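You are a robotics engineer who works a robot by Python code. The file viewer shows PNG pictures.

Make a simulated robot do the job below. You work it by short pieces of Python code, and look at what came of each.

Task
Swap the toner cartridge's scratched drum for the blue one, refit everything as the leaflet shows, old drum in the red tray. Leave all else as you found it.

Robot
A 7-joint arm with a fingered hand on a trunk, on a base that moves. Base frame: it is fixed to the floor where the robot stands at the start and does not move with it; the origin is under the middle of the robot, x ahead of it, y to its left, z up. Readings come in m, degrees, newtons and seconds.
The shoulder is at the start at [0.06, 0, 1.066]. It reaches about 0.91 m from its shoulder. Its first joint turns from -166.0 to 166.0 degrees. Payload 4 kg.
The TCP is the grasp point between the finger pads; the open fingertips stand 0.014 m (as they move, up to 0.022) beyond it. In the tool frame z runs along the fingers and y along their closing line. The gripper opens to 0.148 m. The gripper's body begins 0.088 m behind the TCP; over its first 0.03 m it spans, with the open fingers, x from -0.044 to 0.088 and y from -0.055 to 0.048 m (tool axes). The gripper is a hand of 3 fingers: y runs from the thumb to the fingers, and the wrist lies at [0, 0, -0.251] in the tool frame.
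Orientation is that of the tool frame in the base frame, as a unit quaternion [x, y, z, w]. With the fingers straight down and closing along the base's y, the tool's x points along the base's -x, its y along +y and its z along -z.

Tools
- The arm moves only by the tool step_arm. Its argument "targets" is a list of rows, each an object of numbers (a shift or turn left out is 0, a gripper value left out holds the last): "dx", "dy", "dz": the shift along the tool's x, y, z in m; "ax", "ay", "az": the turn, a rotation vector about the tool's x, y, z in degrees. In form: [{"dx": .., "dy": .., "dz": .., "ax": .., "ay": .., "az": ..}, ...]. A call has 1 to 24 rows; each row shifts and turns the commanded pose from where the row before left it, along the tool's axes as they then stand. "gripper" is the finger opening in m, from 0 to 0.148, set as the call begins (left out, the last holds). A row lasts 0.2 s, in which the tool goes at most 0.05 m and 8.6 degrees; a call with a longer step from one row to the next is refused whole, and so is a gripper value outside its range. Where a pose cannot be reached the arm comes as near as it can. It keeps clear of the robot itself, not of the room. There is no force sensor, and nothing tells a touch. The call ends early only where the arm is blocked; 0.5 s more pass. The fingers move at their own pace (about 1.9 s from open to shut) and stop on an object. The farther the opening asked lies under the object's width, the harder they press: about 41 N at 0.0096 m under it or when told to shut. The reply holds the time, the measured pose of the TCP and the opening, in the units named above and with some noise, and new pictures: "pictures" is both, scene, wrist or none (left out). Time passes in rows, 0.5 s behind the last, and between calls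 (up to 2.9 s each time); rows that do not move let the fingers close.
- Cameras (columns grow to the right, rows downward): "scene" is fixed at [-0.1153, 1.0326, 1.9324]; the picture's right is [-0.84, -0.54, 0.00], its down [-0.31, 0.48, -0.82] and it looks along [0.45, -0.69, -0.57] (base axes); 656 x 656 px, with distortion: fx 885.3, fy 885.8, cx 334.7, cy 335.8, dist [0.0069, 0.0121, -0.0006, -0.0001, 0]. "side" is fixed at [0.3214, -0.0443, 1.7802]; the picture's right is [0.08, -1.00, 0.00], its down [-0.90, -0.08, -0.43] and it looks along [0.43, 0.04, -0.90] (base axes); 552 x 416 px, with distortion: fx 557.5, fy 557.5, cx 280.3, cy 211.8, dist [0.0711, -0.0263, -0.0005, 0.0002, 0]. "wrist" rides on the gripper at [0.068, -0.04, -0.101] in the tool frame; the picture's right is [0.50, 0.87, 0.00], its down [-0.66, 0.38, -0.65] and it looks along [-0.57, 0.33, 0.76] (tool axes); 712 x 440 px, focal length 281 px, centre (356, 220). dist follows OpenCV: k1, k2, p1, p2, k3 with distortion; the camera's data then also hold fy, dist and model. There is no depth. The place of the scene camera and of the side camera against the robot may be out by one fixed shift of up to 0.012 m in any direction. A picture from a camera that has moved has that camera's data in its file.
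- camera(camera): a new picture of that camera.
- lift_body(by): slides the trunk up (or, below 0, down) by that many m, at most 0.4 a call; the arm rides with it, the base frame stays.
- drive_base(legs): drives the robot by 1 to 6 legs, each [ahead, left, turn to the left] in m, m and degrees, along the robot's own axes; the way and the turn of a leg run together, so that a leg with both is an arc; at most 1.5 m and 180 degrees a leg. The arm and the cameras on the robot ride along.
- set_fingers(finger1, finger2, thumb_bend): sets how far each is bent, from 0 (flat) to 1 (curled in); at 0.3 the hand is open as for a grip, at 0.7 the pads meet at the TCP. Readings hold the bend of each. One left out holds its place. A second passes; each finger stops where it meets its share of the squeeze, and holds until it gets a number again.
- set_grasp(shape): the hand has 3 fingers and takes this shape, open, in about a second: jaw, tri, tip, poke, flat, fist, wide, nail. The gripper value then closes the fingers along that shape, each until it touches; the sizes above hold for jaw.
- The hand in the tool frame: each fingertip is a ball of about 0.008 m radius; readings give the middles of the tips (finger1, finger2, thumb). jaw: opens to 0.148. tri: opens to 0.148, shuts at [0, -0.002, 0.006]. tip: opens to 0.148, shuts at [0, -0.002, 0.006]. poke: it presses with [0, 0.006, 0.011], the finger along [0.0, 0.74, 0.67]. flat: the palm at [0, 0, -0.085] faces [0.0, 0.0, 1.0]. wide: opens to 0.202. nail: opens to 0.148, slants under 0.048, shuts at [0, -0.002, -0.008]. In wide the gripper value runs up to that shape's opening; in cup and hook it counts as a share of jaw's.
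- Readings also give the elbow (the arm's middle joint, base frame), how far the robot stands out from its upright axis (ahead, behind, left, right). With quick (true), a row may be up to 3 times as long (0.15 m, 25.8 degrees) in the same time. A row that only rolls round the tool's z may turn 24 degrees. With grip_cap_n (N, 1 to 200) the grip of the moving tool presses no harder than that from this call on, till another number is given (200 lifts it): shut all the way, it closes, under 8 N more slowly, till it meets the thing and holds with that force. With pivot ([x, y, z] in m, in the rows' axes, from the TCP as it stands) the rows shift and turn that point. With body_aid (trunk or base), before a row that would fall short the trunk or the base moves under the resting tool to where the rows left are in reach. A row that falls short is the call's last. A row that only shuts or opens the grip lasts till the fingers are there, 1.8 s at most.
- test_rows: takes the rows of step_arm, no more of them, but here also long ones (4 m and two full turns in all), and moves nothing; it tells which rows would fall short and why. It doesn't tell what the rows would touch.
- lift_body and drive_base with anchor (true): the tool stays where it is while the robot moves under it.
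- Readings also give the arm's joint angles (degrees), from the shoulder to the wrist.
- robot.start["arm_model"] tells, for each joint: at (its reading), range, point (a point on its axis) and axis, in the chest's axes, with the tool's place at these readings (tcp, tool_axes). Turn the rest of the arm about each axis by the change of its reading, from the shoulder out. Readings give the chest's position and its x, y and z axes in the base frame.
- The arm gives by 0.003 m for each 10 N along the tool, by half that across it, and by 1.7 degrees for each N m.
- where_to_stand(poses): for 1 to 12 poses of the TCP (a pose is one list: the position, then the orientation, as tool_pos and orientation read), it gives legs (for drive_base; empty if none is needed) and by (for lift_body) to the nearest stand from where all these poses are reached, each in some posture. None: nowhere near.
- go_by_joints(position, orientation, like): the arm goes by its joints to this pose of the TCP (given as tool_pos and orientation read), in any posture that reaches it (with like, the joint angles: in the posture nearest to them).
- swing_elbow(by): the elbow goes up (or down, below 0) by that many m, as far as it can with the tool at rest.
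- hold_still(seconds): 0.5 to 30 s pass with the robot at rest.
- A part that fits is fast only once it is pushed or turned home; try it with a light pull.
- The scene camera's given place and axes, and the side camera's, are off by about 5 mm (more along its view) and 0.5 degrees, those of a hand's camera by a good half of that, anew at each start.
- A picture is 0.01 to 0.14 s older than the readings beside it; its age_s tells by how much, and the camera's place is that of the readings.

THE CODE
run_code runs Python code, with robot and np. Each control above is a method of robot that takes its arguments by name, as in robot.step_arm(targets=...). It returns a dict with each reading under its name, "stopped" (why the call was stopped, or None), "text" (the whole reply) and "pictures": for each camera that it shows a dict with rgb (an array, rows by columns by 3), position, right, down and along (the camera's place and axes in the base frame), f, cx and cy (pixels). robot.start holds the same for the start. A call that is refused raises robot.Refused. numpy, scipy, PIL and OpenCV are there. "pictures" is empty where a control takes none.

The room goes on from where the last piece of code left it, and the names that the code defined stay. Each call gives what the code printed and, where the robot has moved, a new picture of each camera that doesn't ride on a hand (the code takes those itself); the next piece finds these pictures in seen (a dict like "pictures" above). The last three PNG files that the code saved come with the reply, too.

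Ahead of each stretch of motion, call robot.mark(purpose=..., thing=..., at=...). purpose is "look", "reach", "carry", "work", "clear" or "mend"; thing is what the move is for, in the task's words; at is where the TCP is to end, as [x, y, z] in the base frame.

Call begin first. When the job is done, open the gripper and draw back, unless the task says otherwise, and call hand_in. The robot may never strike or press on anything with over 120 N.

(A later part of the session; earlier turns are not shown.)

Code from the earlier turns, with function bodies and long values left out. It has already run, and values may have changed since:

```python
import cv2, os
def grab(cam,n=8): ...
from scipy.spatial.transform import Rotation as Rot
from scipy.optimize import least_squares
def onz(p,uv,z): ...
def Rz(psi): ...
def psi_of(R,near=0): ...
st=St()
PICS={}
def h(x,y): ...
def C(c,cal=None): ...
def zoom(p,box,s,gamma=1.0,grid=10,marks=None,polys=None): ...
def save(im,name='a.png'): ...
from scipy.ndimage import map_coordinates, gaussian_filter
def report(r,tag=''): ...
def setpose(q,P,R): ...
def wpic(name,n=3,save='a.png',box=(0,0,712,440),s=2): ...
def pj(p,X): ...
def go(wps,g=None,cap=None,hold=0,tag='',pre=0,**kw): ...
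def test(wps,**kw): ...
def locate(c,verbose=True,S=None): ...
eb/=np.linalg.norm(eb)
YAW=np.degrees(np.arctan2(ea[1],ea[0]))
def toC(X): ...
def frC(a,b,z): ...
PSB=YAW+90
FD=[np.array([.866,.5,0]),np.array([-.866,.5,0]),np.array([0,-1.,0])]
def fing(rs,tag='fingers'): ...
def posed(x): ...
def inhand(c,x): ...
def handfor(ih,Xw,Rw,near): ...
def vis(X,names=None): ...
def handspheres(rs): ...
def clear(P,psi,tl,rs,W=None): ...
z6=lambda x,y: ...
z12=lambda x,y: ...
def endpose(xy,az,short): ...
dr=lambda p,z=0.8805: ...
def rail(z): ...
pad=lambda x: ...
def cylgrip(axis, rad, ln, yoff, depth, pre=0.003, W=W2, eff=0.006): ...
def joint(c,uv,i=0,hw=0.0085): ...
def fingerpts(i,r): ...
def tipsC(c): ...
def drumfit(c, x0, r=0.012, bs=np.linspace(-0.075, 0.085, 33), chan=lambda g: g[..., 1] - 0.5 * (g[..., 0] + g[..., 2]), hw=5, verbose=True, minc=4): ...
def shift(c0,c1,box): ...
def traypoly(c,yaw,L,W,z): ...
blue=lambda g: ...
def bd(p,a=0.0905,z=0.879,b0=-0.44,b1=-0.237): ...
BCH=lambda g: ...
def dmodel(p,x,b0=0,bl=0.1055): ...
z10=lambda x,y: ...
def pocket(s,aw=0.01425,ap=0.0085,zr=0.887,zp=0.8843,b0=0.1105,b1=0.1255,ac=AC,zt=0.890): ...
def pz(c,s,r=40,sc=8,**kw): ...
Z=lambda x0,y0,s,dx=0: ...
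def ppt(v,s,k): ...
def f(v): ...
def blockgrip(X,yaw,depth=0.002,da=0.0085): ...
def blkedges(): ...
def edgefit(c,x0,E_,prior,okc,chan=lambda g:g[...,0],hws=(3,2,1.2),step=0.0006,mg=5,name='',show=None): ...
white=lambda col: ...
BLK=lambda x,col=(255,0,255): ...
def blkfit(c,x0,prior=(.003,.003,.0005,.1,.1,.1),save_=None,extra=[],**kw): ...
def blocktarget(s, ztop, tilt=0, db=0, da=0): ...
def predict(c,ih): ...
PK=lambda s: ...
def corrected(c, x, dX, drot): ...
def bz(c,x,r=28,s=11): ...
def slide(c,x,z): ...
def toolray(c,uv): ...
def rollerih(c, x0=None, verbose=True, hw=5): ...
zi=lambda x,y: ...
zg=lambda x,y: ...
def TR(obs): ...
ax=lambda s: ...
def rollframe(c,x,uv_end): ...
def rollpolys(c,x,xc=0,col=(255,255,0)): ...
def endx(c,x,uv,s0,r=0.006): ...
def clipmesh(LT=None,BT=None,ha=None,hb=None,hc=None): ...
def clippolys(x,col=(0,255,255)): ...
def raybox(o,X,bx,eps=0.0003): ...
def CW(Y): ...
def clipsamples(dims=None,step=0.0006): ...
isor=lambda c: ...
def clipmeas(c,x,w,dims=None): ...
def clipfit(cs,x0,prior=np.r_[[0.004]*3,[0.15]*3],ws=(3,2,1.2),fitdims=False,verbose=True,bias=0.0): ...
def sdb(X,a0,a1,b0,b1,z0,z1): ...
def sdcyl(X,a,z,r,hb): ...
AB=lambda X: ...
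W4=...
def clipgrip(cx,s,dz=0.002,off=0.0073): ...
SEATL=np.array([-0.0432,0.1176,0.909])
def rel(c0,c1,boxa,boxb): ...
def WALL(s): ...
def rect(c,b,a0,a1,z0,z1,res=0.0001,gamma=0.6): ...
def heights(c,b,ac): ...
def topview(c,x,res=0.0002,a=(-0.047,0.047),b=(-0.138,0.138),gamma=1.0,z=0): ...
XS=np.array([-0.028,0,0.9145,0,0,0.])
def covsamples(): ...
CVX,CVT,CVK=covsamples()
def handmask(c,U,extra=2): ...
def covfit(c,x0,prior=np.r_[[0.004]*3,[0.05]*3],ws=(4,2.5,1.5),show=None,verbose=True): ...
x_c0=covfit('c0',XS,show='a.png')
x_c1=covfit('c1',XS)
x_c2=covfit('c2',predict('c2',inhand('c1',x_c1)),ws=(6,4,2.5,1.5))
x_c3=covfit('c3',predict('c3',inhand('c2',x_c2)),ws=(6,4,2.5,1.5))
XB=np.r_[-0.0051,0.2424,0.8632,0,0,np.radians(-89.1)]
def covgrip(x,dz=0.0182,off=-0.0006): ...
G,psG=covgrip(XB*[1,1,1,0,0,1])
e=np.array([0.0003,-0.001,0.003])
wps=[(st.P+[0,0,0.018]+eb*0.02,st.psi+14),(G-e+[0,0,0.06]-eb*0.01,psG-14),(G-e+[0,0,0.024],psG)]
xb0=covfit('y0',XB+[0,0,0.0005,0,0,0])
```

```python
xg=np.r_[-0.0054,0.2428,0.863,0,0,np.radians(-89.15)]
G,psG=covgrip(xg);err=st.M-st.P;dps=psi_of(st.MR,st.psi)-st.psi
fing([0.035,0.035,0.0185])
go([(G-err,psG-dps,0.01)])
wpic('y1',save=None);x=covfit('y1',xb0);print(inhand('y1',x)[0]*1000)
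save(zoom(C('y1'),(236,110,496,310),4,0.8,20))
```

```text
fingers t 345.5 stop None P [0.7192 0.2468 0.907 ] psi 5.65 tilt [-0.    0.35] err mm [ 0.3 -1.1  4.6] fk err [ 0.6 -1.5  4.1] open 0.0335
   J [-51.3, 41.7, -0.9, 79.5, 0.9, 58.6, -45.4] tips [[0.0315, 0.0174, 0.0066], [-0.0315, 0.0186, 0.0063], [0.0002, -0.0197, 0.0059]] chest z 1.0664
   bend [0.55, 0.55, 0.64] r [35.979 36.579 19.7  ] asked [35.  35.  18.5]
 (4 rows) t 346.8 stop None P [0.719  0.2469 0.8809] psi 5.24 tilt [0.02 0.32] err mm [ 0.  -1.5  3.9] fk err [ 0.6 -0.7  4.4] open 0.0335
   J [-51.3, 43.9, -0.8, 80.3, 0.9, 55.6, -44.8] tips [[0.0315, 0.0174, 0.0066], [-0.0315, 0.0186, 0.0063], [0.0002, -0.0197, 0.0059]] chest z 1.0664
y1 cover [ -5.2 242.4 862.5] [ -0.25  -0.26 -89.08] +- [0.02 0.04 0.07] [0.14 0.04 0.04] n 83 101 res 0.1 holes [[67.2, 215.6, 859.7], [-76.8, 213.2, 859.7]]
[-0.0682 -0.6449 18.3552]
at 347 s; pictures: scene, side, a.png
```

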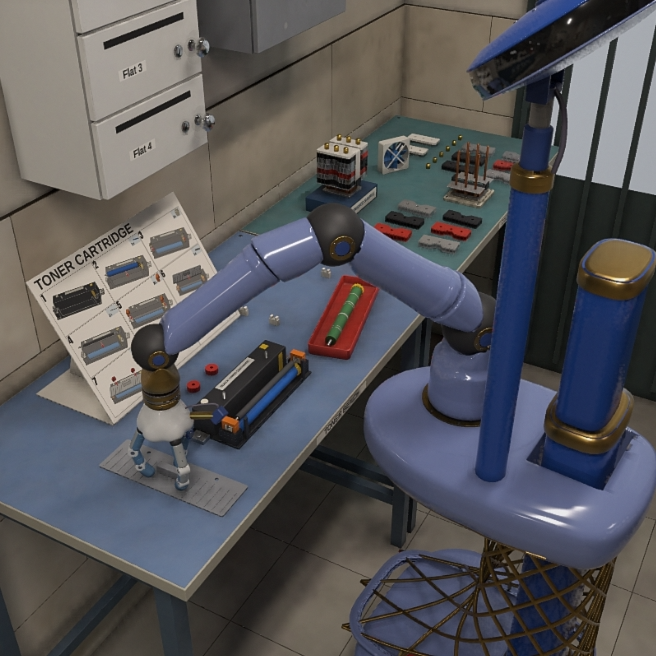

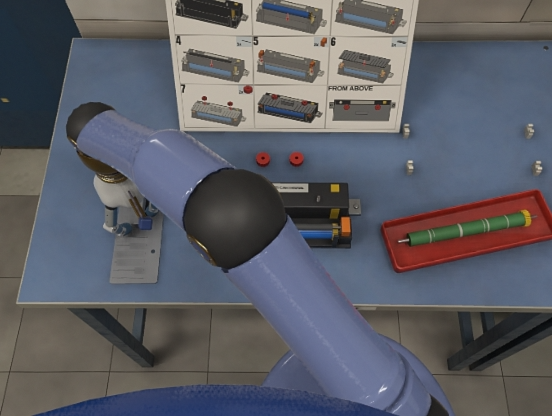

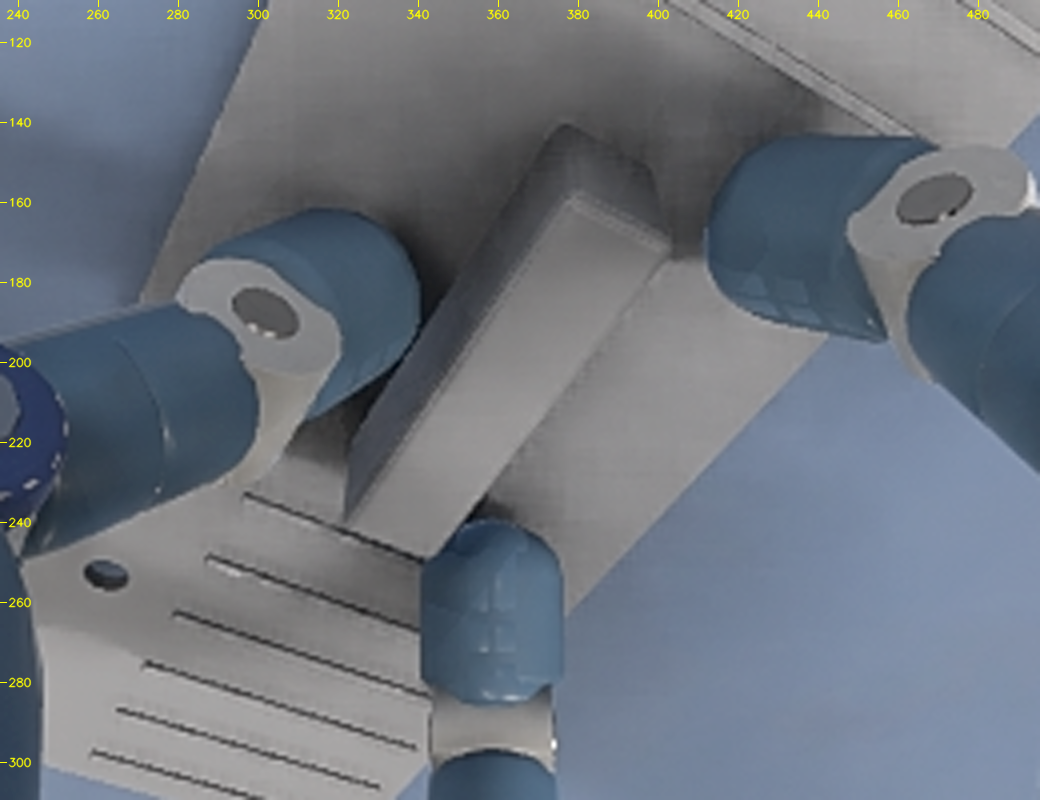

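```python
fing([0.0208,0.0208,0.0112])
wpic('y2',save=None);x=covfit('y2',x);ih=inhand('y2',x);print(ih[0]*1000)
robot.mark(purpose='carry',thing='cover',at=list(map(float,frC(-0.0286,0,0.9328))))
go([(st.P+[0,0,0.016],st.psi,0.008)],pre=1)
wpic('y3',save=None);x=covfit('y3',predict('y3',ih),ws=(6,4,2.5,1.5));ih2=inhand('y3',x);print((ih2[0]-ih[0])*1000,np.degrees(Rot.from_matrix(ih2[1]@ih[1].T).as_rotvec()));ih=ih2
save(zoom(C('y3'),(236,110,496,310),4,0.8,20))
```

```text
fingers t 348.1 stop None P [0.7188 0.2477 0.8813] psi 5.31 tilt [-0.12  0.36] err mm [-0.1 -0.7  4.2] fk err [-0.3 -0.4  3.5] open 0.0189
   J [-51.3, 44.0, -0.7, 80.3, 0.9, 55.6, -44.8] tips [[0.021, 0.0118, 0.0075], [-0.0212, 0.0112, 0.006], [0.0, -0.0125, 0.0064]] chest z 1.0664
   bend [0.61, 0.61, 0.66] r [24.086  23.9592 12.5   ] asked [20.8 20.8 11.2]
y2 cover [ -5.7 243.  864. ] [ -0.83  -0.63 -90.94] +- [0.02 0.03 0.08] [0.15 0.04 0.04] n 83 97 res 0.1 holes [[65.8, 213.8, 861.3], [-78.2, 216.2, 861.6]]
[ 0.3274 -0.8888 17.3033]
 (3 rows) t 349.0 stop None P [0.7193 0.2481 0.8973] psi 5.23 tilt [0.04 0.35] err mm [ 0.3 -0.3  4.3] fk err [0.4 0.1 3.9] open 0.0191
   J [-51.3, 42.7, -0.7, 79.5, 0.8, 57.6, -44.7] tips [[0.0204, 0.0145, 0.0067], [-0.0211, 0.0098, 0.0062], [-0.0003, -0.0142, 0.0061]] chest z 1.0664
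y3 cover [ -4.9 242.8 880.1] [ -1.04  -1.99 -94.48] +- [0.02 0.03 0.08] [0.13 0.04 0.03] n 86 99 res 0.1 holes [[64.8, 209.2, 878.9], [-78.8, 220.4, 877.2]]
[-0.3255 -0.5282 -0.0572] [ 0.9777 -0.598   3.4566]
at 349 s; pictures: scene, side, a.png
```

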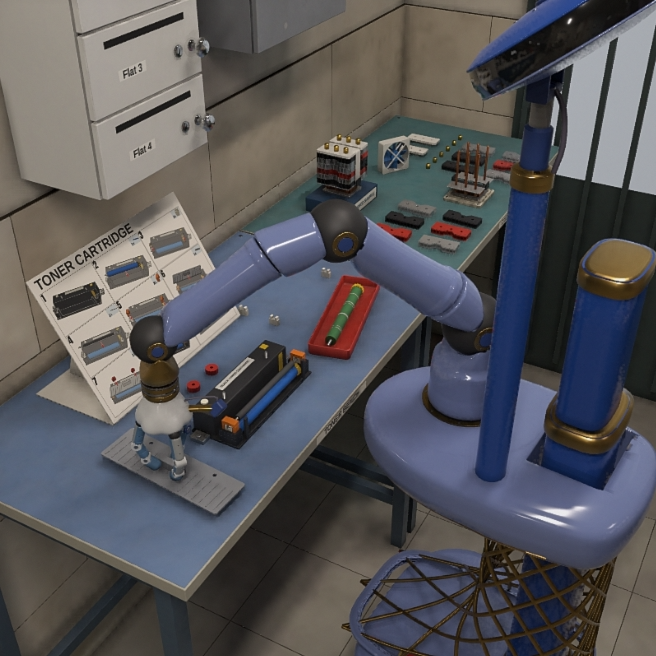

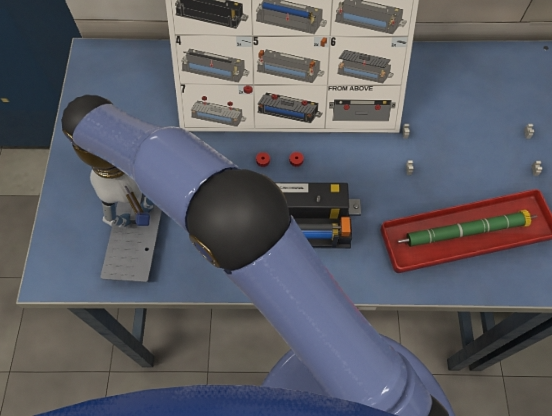

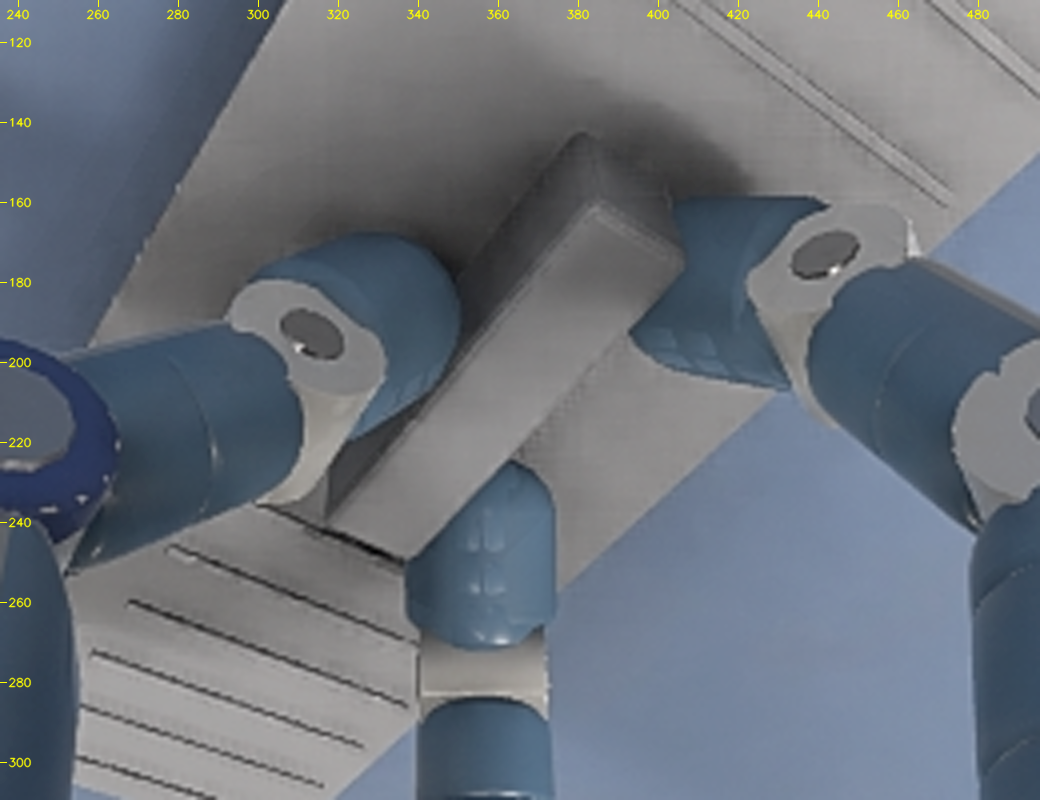

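```python
r=robot.hold_still(seconds=1.2);report(r,'hold')
wpic('y4',save=None);x=covfit('y4',predict('y4',ih),ws=(6,4,2.5,1.5));ih2=inhand('y4',x);print((ih2[0]-ih[0])*1000,np.degrees(Rot.from_matrix(ih2[1]@ih[1].T).as_rotvec()));ih=ih2
```

```text
hold t 350.2 stop None P [0.7194 0.2469 0.8965] psi 5.26 tilt [-0.05  0.32] err mm [ 0.5 -1.4  3.5] fk err [ 0.5 -1.3  4.3] open 0.0191
   J [-51.2, 42.5, -0.7, 79.8, 0.8, 57.5, -44.7] tips [[0.0204, 0.0145, 0.0067], [-0.0211, 0.0098, 0.0062], [-0.0003, -0.0142, 0.0061]] chest z 1.0664
y4 cover [ -4.8 241.7 879.3] [ -1.12  -1.95 -94.46] +- [0.02 0.03 0.08] [0.13 0.04 0.03] n 86 99 res 0.1 holes [[64.8, 208.1, 878.0], [-78.8, 219.2, 876.5]]
[-0.0073  0.0031 -0.0004] [-0.0014 -0.0041  0.0052]
at 350 s; pictures: scene, side
```

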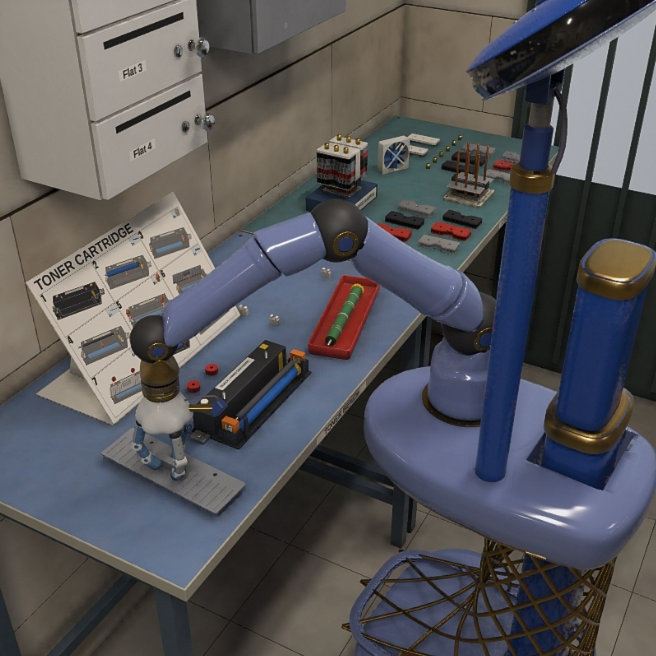

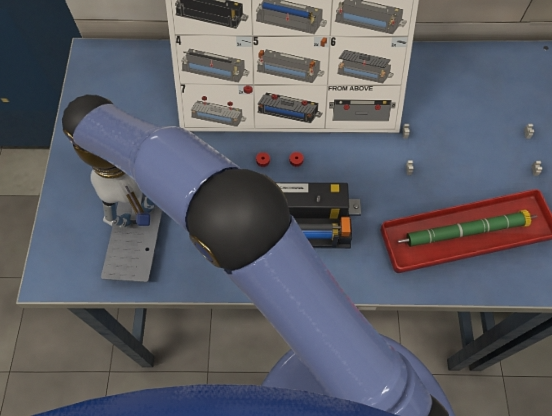

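```python
xt=x_c0.copy();Rt_=Rz(YAW)@Rot.from_rotvec(xt[3:]).as_matrix()
Pq,psq,tlq=handfor(ih,frC(*(xt[:3]+[0,0,0.019])),Rt_,PSB);print(toC(Pq),psq,tlq)
e=np.array([-0.0003,-0.0012,0.0035])
wps=[(st.P+[0,0,0.068]-eb*0.008,st.psi+4),(Pq-e+[0,0,0.022],psq,None,tlq),(Pq-e,psq,0.01,tlq)]
test(wps)
go(wps,v=0.03,w=7.5,rad=0.025)
wpic('y5');locate('y5');x=covfit('y5',predict('y5',ih),ws=(6,4,2.5,1.5));ih2=inhand('y5',x);print((ih2[0]-ih[0])*1000,np.degrees(Rot.from_matrix(ih2[1]@ih[1].T).as_rotvec()));ih=ih2
s=grab('scene',8);save(zoom(s,(180,320,330,460),7,0.7,10),'b.png')
d=grab('side',8);save(zoom(d,(180,160,380,260),7,0.7,10),'c.png')
```

```text
[-0.0284 -0.0009  0.9518] 99.79246744840181 [-0.8095  1.719 ]
every row is in reach
fingertips at the last pose, as now bent (base frame): [[0.706, -0.02, 0.945], [0.702, 0.021, 0.946], [0.73, 0.005, 0.945]]
 (17 rows) t 353.8 stop None P [0.7154 0.0027 0.9517] psi 99.91 tilt [-2.07 -0.93] err mm [-0.2 -0.5  3.4] fk err [ 0.1 -0.4  3.9] open 0.0145
   J [-16.6, 15.7, 12.9, 114.4, -4.2, 52.6, -158.0] tips [[0.0191, 0.0117, 0.0061], [-0.0179, 0.0105, 0.0055], [-0.0013, -0.0119, 0.0058]] chest z 1.0665
  located y5 [0.7156 0.0024 0.9518] [ 0.3 -0.2  0.1] n 81 med res 0.11 cmd err [ 0.1 -0.8  3.5]
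y5 cover [-22.   -1.1 937.1] [ 2.12 -9.04 -0.37] +- [0.13 0.21 0.31] [0.27 0.75 0.09] n 30 23 res 0.08 holes [[6.4, 70.7, 941.2], [5.9, -73.2, 935.8]]
[ 0.9998 -5.1279 -2.7172] [ 9.1139 -1.438   0.5616]
at 354 s; pictures: scene, side, a.png, b.png, c.png
```

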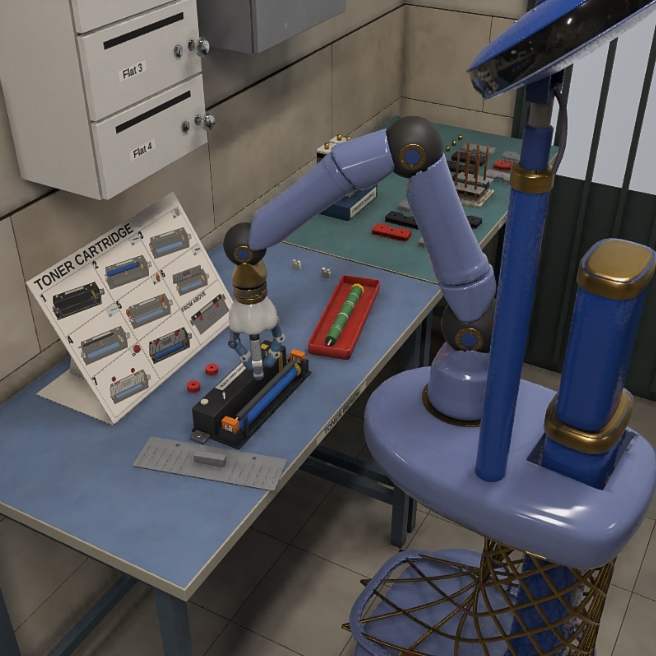

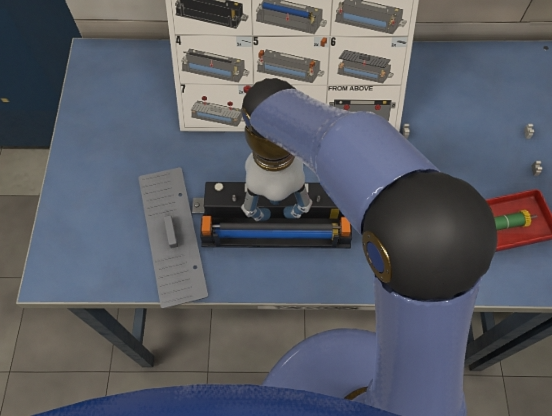

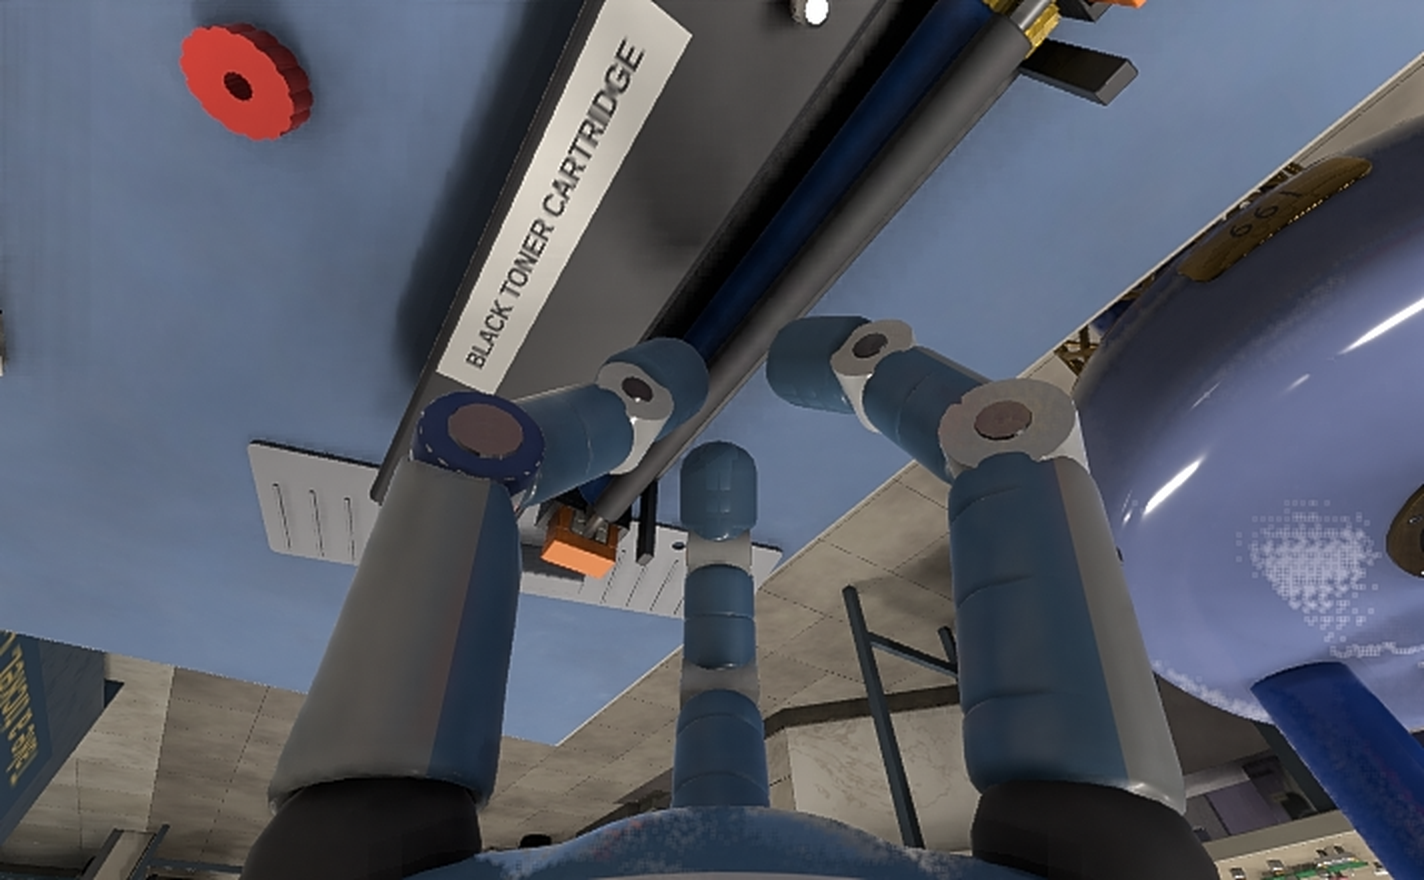

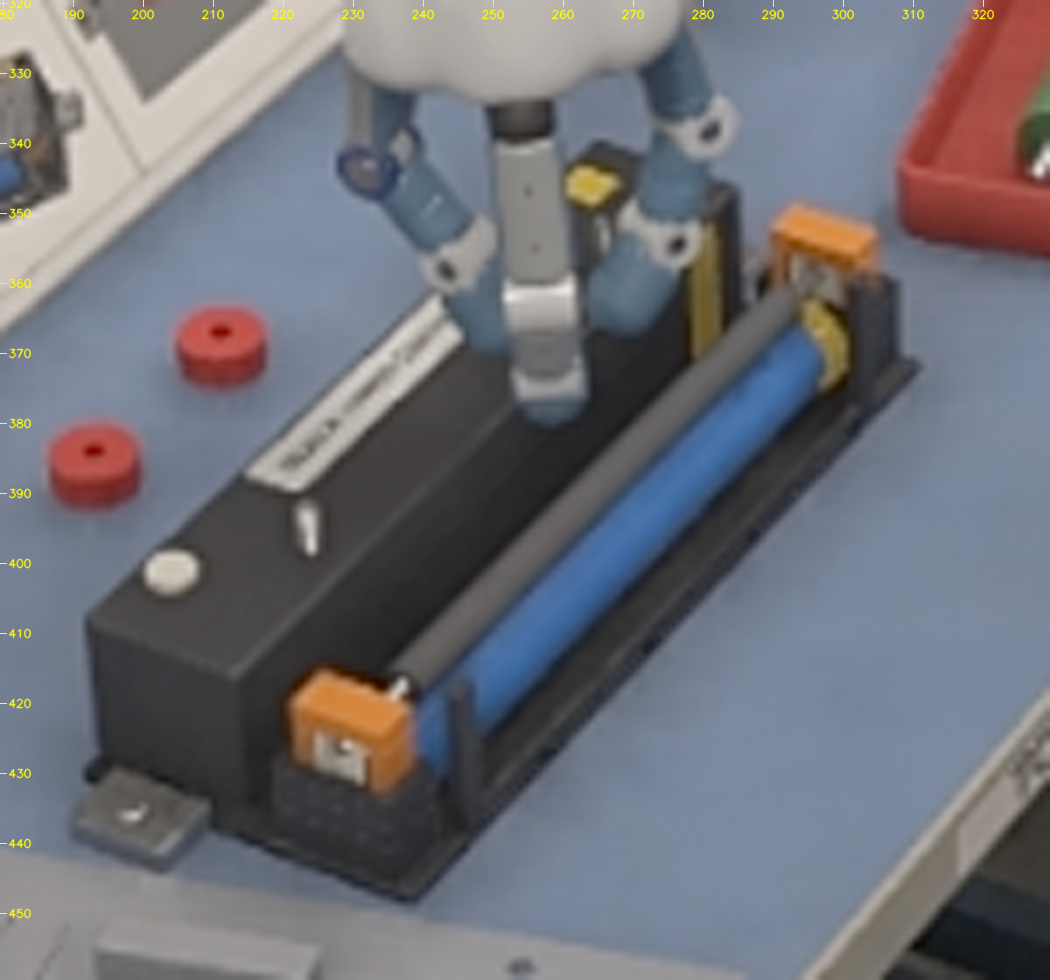

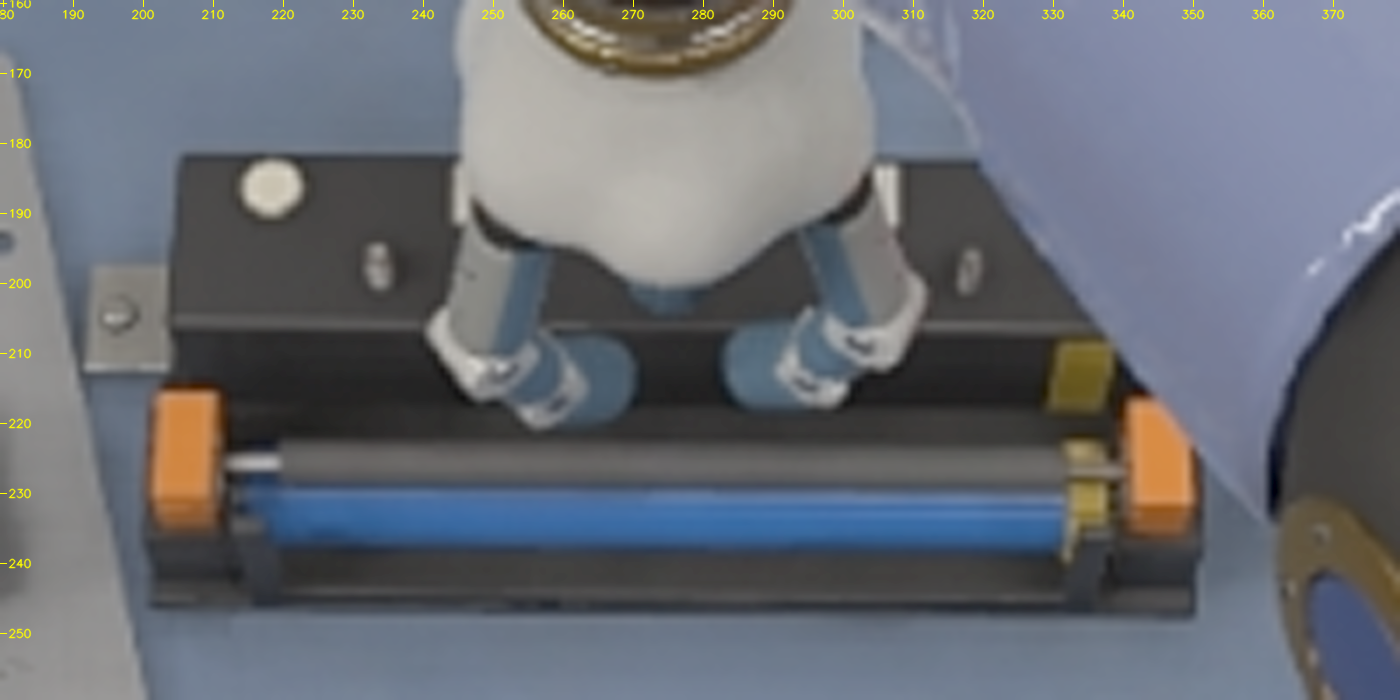

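```python
PICS['D21']=grab('side',8);PICS['S21']=grab('scene',8)
save(zoom(C('D21'),(110,150,250,320),6,0.8,10),'a.png');save(zoom(C('S21'),(120,400,310,510),7,0.8,10),'b.png')
save(zoom(C('y5'),(110,200,410,330),4.6,0.7,20),'c.png')
```

```text
at 354 s; pictures: a.png, b.png, c.png
```

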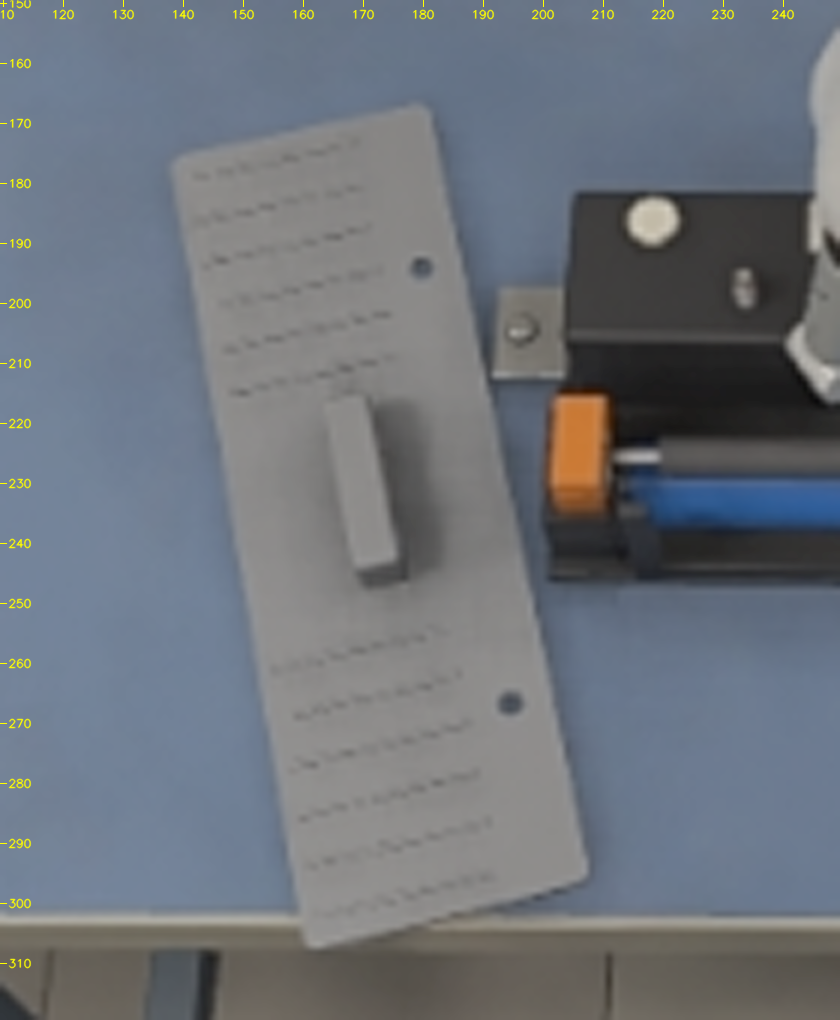

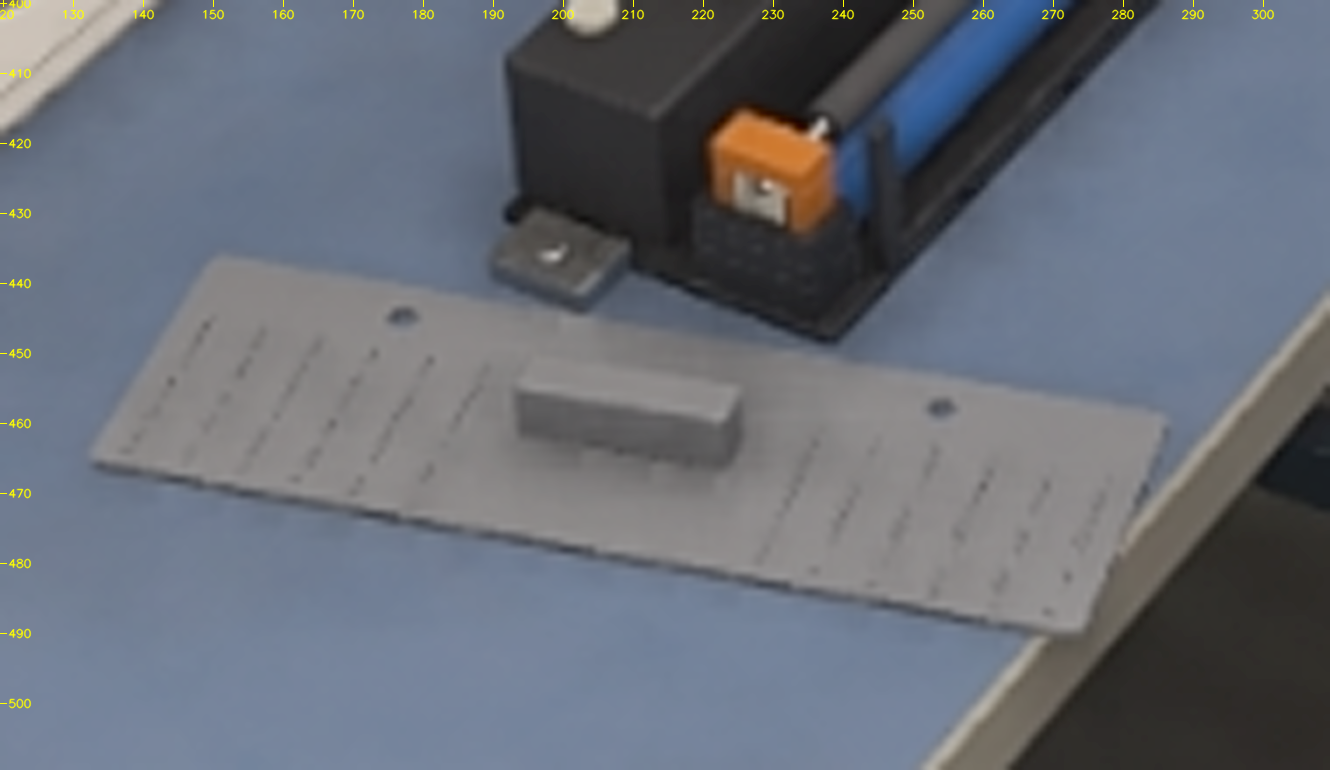

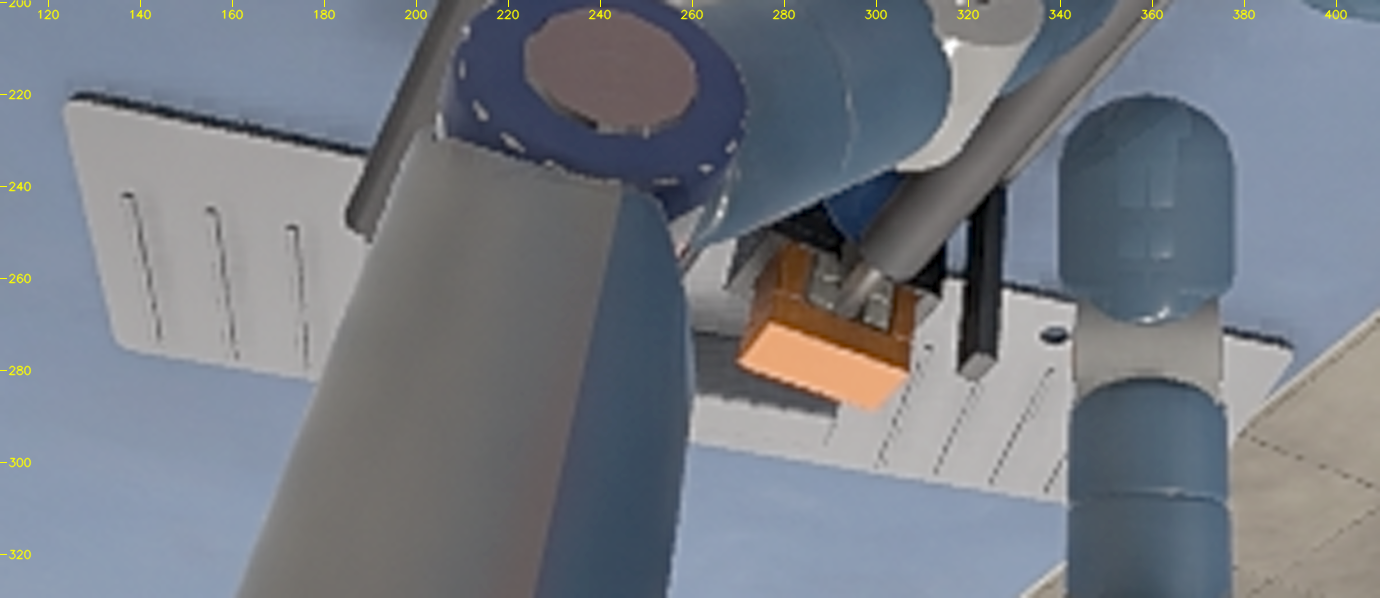

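```python
H1=[toC(onz(C(c),u,0.863)) for c,u in (('D21',(179.7,194.0)),('S21',(177.1,444.6)))]
H2=[toC(onz(C(c),u,0.863)) for c,u in (('D21',(194.5,266.7)),('S21',(253.9,457.6)),('y5',(338.8,272.3)))]
print(H1,H2)
h1,h2=np.mean(H1,0),np.mean(H2,0);d=h1-h2;yaw=np.arctan2(d[1],d[0])-np.pi/2;cen=(h1+h2)/2-Rz(np.degrees(yaw))@[0.028,0,0];XB=np.r_[cen,0,0,yaw];print(np.linalg.norm(d),XB,np.degrees(yaw))
xb1=covfit('y5',XB,prior=np.r_[0.004,0.004,0.0005,0.002,0.002,0.05])
W5=dict(W4);W5['clip']=lambda X:sdb(AB(X),-0.057,-0.030,0.1107,0.1247,0.88,0.9092);W5['lug']=lambda X:sdb(AB(X),-0.015,0.015,0.124,0.153,0.86,0.8715)
G,psG=covgrip(XB,dz=0.0175,off=-0.0047);print(toC(G),psG)
for g in (0.032,0.028,0.018): print(g,clear(G,psG,(0,0),[g]*3,W5))
for cname in ('y5',): clipfit(cname,np.r_[SEATL,0,0,0],np.r_[0.001,0.0005,0.003,0.01,0.01,0.02])
heights('y5',0.1107,-0.0432)
```

```text
[array([0.0344, 0.1759, 0.863 ]), array([0.0341, 0.1761, 0.863 ])] [array([-0.1052,  0.1388,  0.863 ]), array([-0.105 ,  0.1391,  0.863 ]), array([-0.1045,  0.1376,  0.863 ])]
0.14417426003231787 [-0.0426  0.1843  0.863   0.      0.     -1.3078] -74.93374346765611
y5 cover [-43.2 184.  862.4] [  0.06   0.07 -75.05] +- [0.12 0.2  0.13] [0.13 0.09 0.12] n 73 46 res 0.01 holes [[33.6, 175.5, 859.4], [-105.6, 138.4, 859.4]]
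[-0.0438  0.1888  0.8805] 19.614884704279135
0.032 {'hop': 10.3, 'post': 34.7, 'roller': 12.3, 'wall': 10.1, 'stud': 52.3, 'clip': 3.7, 'lug': 12.6}
0.028 {'hop': 11.4, 'post': 35.3, 'roller': 13.7, 'wall': 12.5, 'stud': 54.5, 'clip': 5.1, 'lug': 14.2}
0.018 {'hop': 15.3, 'post': 37.8, 'roller': 17.5, 'wall': 17.6, 'stud': 60.6, 'clip': 9.2, 'lug': 19.4}
['y5'] pos [-44.9 121.1 906.9] rot [ 2.  -0.1 -0.2] +- [0.2 0.6 0.5] [0.5 0.3 0.4] n [287] res 0.18 
y5 rim 889.6 legbottom 890.3 bridge-rim 12.4 top-rim 19.8
at 354 s; pictures: none, as the robot has not moved
```

```python
XB=np.r_[-0.0428,0.1842,0.863,0,0,np.radians(-75.0)]
G,psG=covgrip(XB,dz=0.0172,off=-0.0047)
robot.mark(purpose='mend',thing='cover',at=list(map(float,G)))
e=np.array([0.0003,-0.001,0.004])
go([(G-e+[0,0,0.075]-eb*0.008,psG+8),(G-e+[0,0,0.024],psG)],g=0.040,cap=15,v=0.03)
wpic('y6');xb0=covfit('y6',XB)
print(vis(frC(*SEATL),['y6']));locate('y6');clipfit('y6',np.r_[SEATL,0,0,0]);heights('y6',0.1246,-0.0432)
```

```text
(12 rows) t 356.7 stop None P [0.6837 0.1893 0.9036] psi 19.72 tilt [-0.04  0.19] err mm [-0.7 -1.5  3.4] fk err [-0.  -0.5  3.3] open 0.039
   J [-48.6, 32.0, 1.6, 97.7, -1.0, 50.2, -59.0] tips [[0.0241, 0.0142, 0.0065], [-0.0241, 0.0141, 0.0053], [0.0005, -0.0275, 0.0064]] chest z 1.0671
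y6 cover [-43.3 183.7 862.6] [ -0.16  -0.12 -75.06] +- [0.03 0.04 0.1 ] [0.17 0.05 0.04] n 91 105 res 0.1 holes [[33.4, 175.2, 859.6], [-105.7, 138.1, 859.7]]
[('y6', 0.113)]
  located y6 [0.6754 0.1917 0.9087] [-8.3  2.4  5.1] n 24 med res 0.16 cmd err [-9.   0.9  8.5]
['y6'] pos [-43.  118.5 908.9] rot [-6.1  0.7 -0.9] +- [4.  1.9 4. ] [2.  8.6 8. ] n [21] res 0.51 
y6 rim 894.0 legbottom 889.0 bridge-rim 5.6 top-rim 13.9
at 357 s; pictures: scene, side, a.png
```

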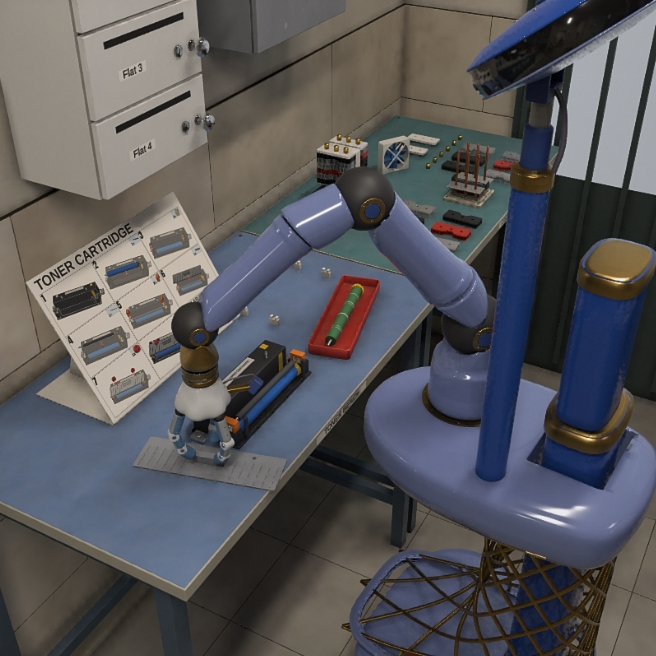

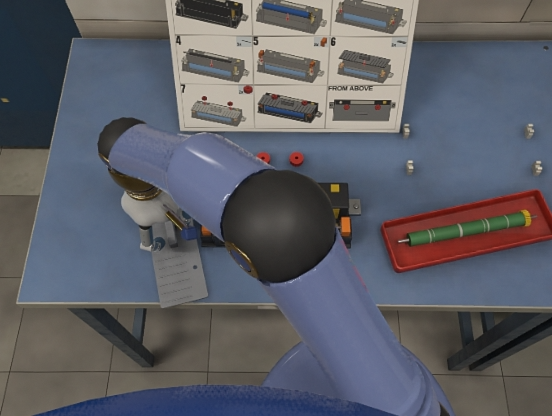

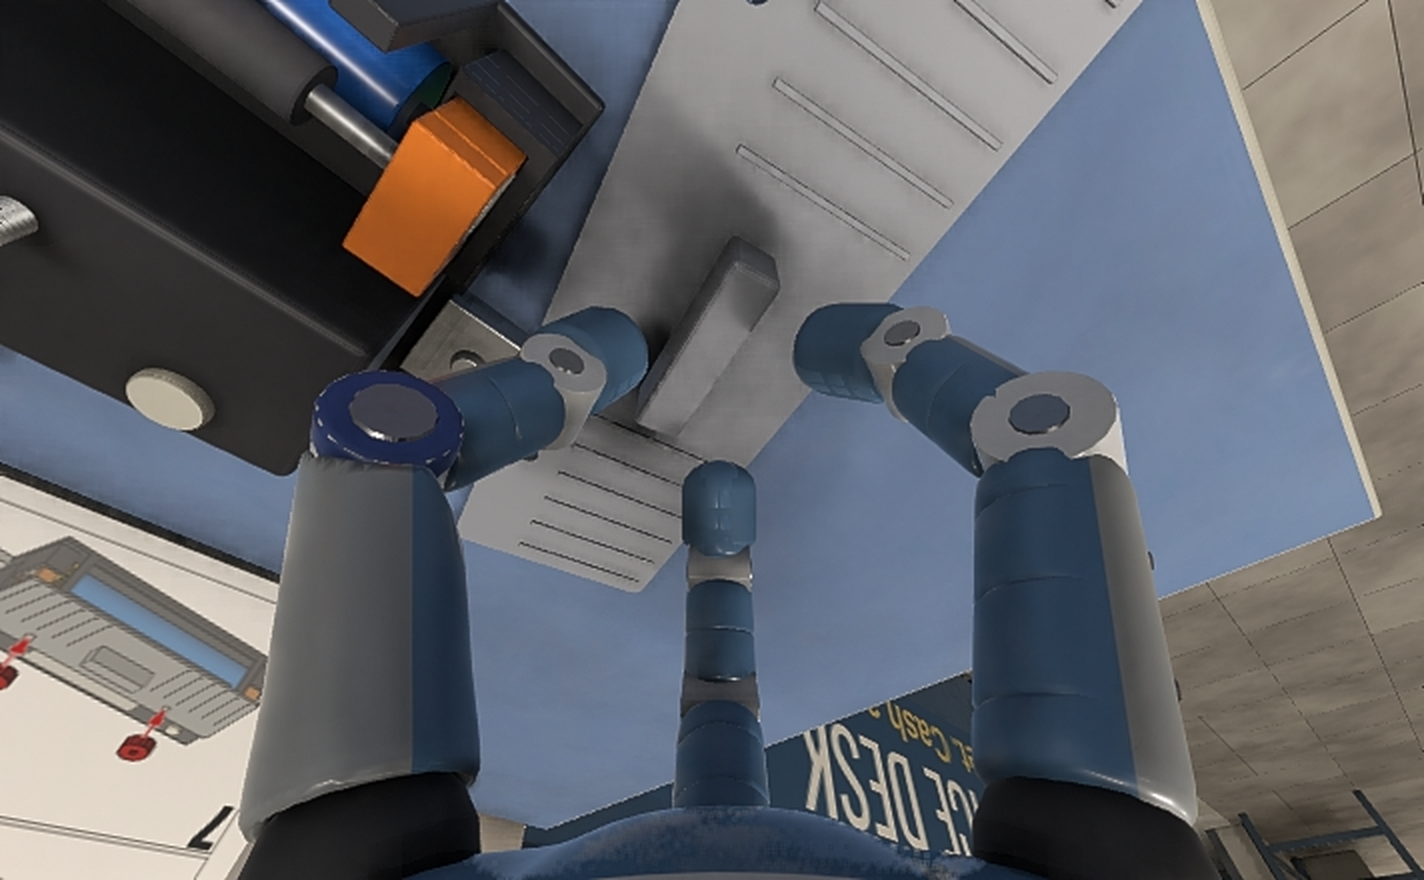

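```python
def unlocate(c): q=PICS[c];setpose(q,q['P0'],q['R0'])
unlocate('y6');xx=clipfit('y6',np.r_[SEATL,0,0,0],ws=(4,3,2,1.2))
save(np.hstack([zoom(C('y6'),(160,15,300,155),5,0.55,10,polys=clippolys(xx)+PK(1)+WALL(1)),zoom(C('y6'),(160,15,300,155),5,0.55,10)]))
print(toC(C('y6')['position']))
print([ (c,toC(C(c)['position']).round(3)) for c,d in vis(frC(*SEATL)) if d<0.2])
```

```text
['y6'] pos [-43.5 117.4 908.6] rot [-1.  -0.9 -0.7] +- [0.1 0.  0.2] [0.3 0.2 0.1] n [216] res 0.23 
[-0.1022  0.1291  1.0043]
[('l0', array([0.079, 0.059, 1.052])), ('l1', array([0.081, 0.057, 1.031])), ('l2', array([0.091, 0.062, 1.032])), ('l3', array([0.082, 0.067, 1.035])), ('l4', array([0.08 , 0.057, 1.031])), ('l5', array([0.082, 0.066, 1.035])), ('l6', array([0.08 , 0.058, 1.032])), ('l7', array([0.082, 0.067, 1.037])), ('k0', array([-0.114,  0.077,  1.057])), ('k1', array([-0.074,  0.194,  1.034])), ('k2', array([-0.074,  0.192,  1.013])), ('k3', array([-0.074,  0.192,  1.013])), ('k4', array([-0.074,  0.193,  1.021])), ('k4b', array([-0.074,  0.193,  1.021])), ('k5', array([-0.074,  0.193,  1.051])), ('b7', array([-0.077,  0.188,  1.024])), ('b8', array([-0.077,  0.188,  1.01 ])), ('b9', array([-0.076,  0.187,  1.009])), ('b10', array([-0.077,  0.187,  1.021])), ('b11', array([0.053, 0.248, 0.98 ])), ('f0', array([-0.082,  0.277,  1.006])), ('f1', array([-0.081,  0.277,  1.018])), ('f2', array([-0.083,  0.277,  0.993])), ('f3', array([-0.084,  0.275,  0.972])), ('f4', array([-0.085,  0.274,  0.974])), ('f5', array([-0.085,  0.274,  0.985])), ('j3', array([-0.08 ,  0.192,  1.018])), ('j4', array([-0.079,  0.192,  1.011])), ('j5', array([-0.08 ,  0.191,  1.008])), ('j6', array([-0.079,  0.192,  1.023])), ('j7', array([-0.086,  0.188,  1.02 ])), ('v4', array([-0.081,  0.188,  1.029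])), ('v5', array([-0.083,  0.189,  1.018])), ('v6', array([-0.082,  0.188,  1.014])), ('v7', array([-0.081,  0.188,  1.009])), ('v8', array([-0.081,  0.187,  1.012])), ('v9', array([-0.083,  0.191,  1.023])), ('v10', array([-0.083,  0.189,  1.013])), ('v11', array([-0.082,  0.189,  1.009])), ('v12', array([-0.084,  0.188,  1.009])), ('v13', array([-0.081,  0.188,  1.027])), ('v14', array([-0.082,  0.189,  1.04 ])), ('y6', array([-0.102,  0.129,  1.004]))]
at 357 s; pictures: a.png
```

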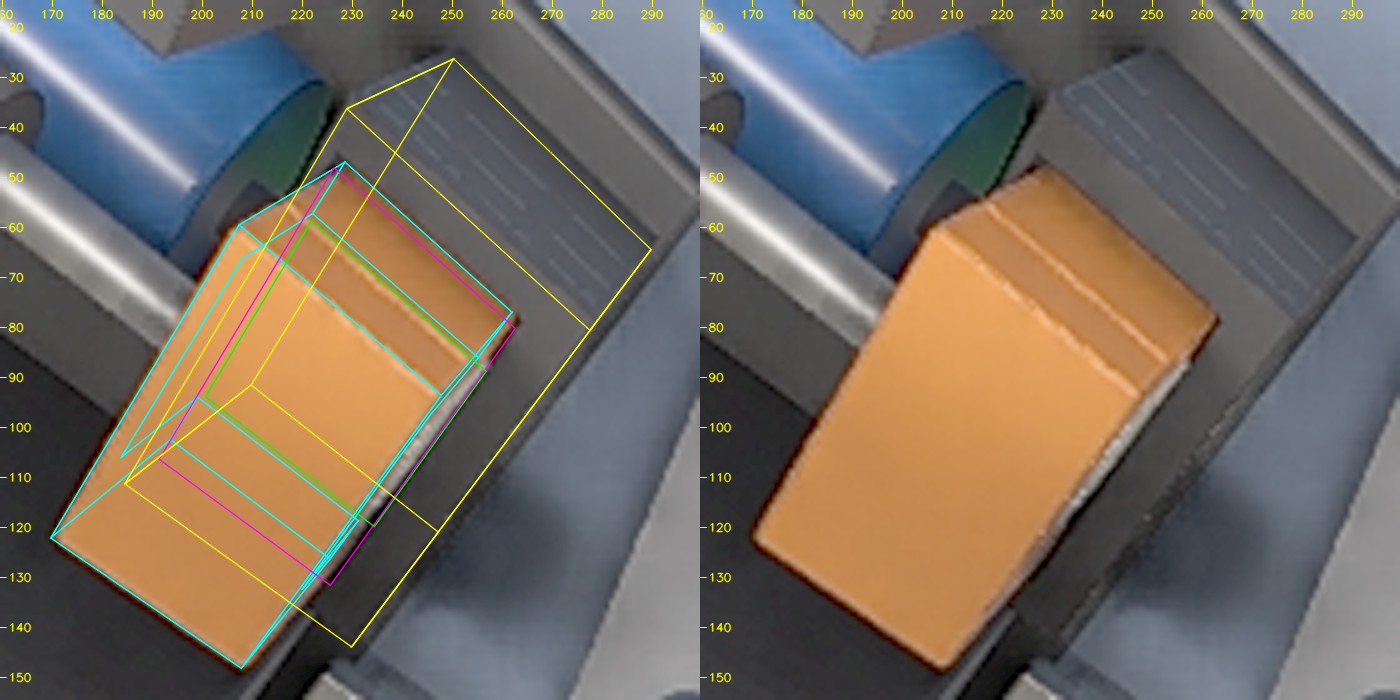

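```python
xb0=covfit('y6',XB);xg=xb0*[1,1,1,0,0,1]+[0.0004,0,0,0,0,0]
G,psG=covgrip(xg,dz=0.0172,off=-0.0049);err=st.M-st.P;dps=psi_of(st.MR,st.psi)-st.psi
go([(G-err-[0,0,0.0004],psG-dps,0.01)])
wpic('y7',save=None);x=covfit('y7',xb0);print(inhand('y7',x)[0]*1000,inhand('c0',x_c0)[0]*1000)
```

```text
y6 cover [-43.3 183.7 862.6] [ -0.16  -0.12 -75.06] +- [0.03 0.04 0.1 ] [0.17 0.05 0.04] n 91 105 res 0.1 holes [[33.4, 175.2, 859.6], [-105.7, 138.1, 859.7]]
 (3 rows) t 357.7 stop None P [0.6838 0.189  0.8791] psi 19.71 tilt [-0.04  0.14] err mm [-1.3 -1.9  3.1] fk err [-0.5 -0.6  2.8] open 0.039
   J [-48.5, 34.5, 1.7, 98.5, -1.2, 47.0, -58.8] tips [[0.0241, 0.0142, 0.0065], [-0.0241, 0.0141, 0.0053], [0.0005, -0.0275, 0.0064]] chest z 1.0671
y7 cover [-43.8 183.7 862.6] [ -0.16  -0.2  -75.04] +- [0.03 0.04 0.08] [0.14 0.04 0.04] n 82 106 res 0.1 holes [[33.0, 175.2, 859.7], [-106.1, 138.0, 859.7]]
[ 0.097  -4.5501 16.5001] [ 0.402  -5.1509 16.9293]
at 358 s; pictures: scene, side
```

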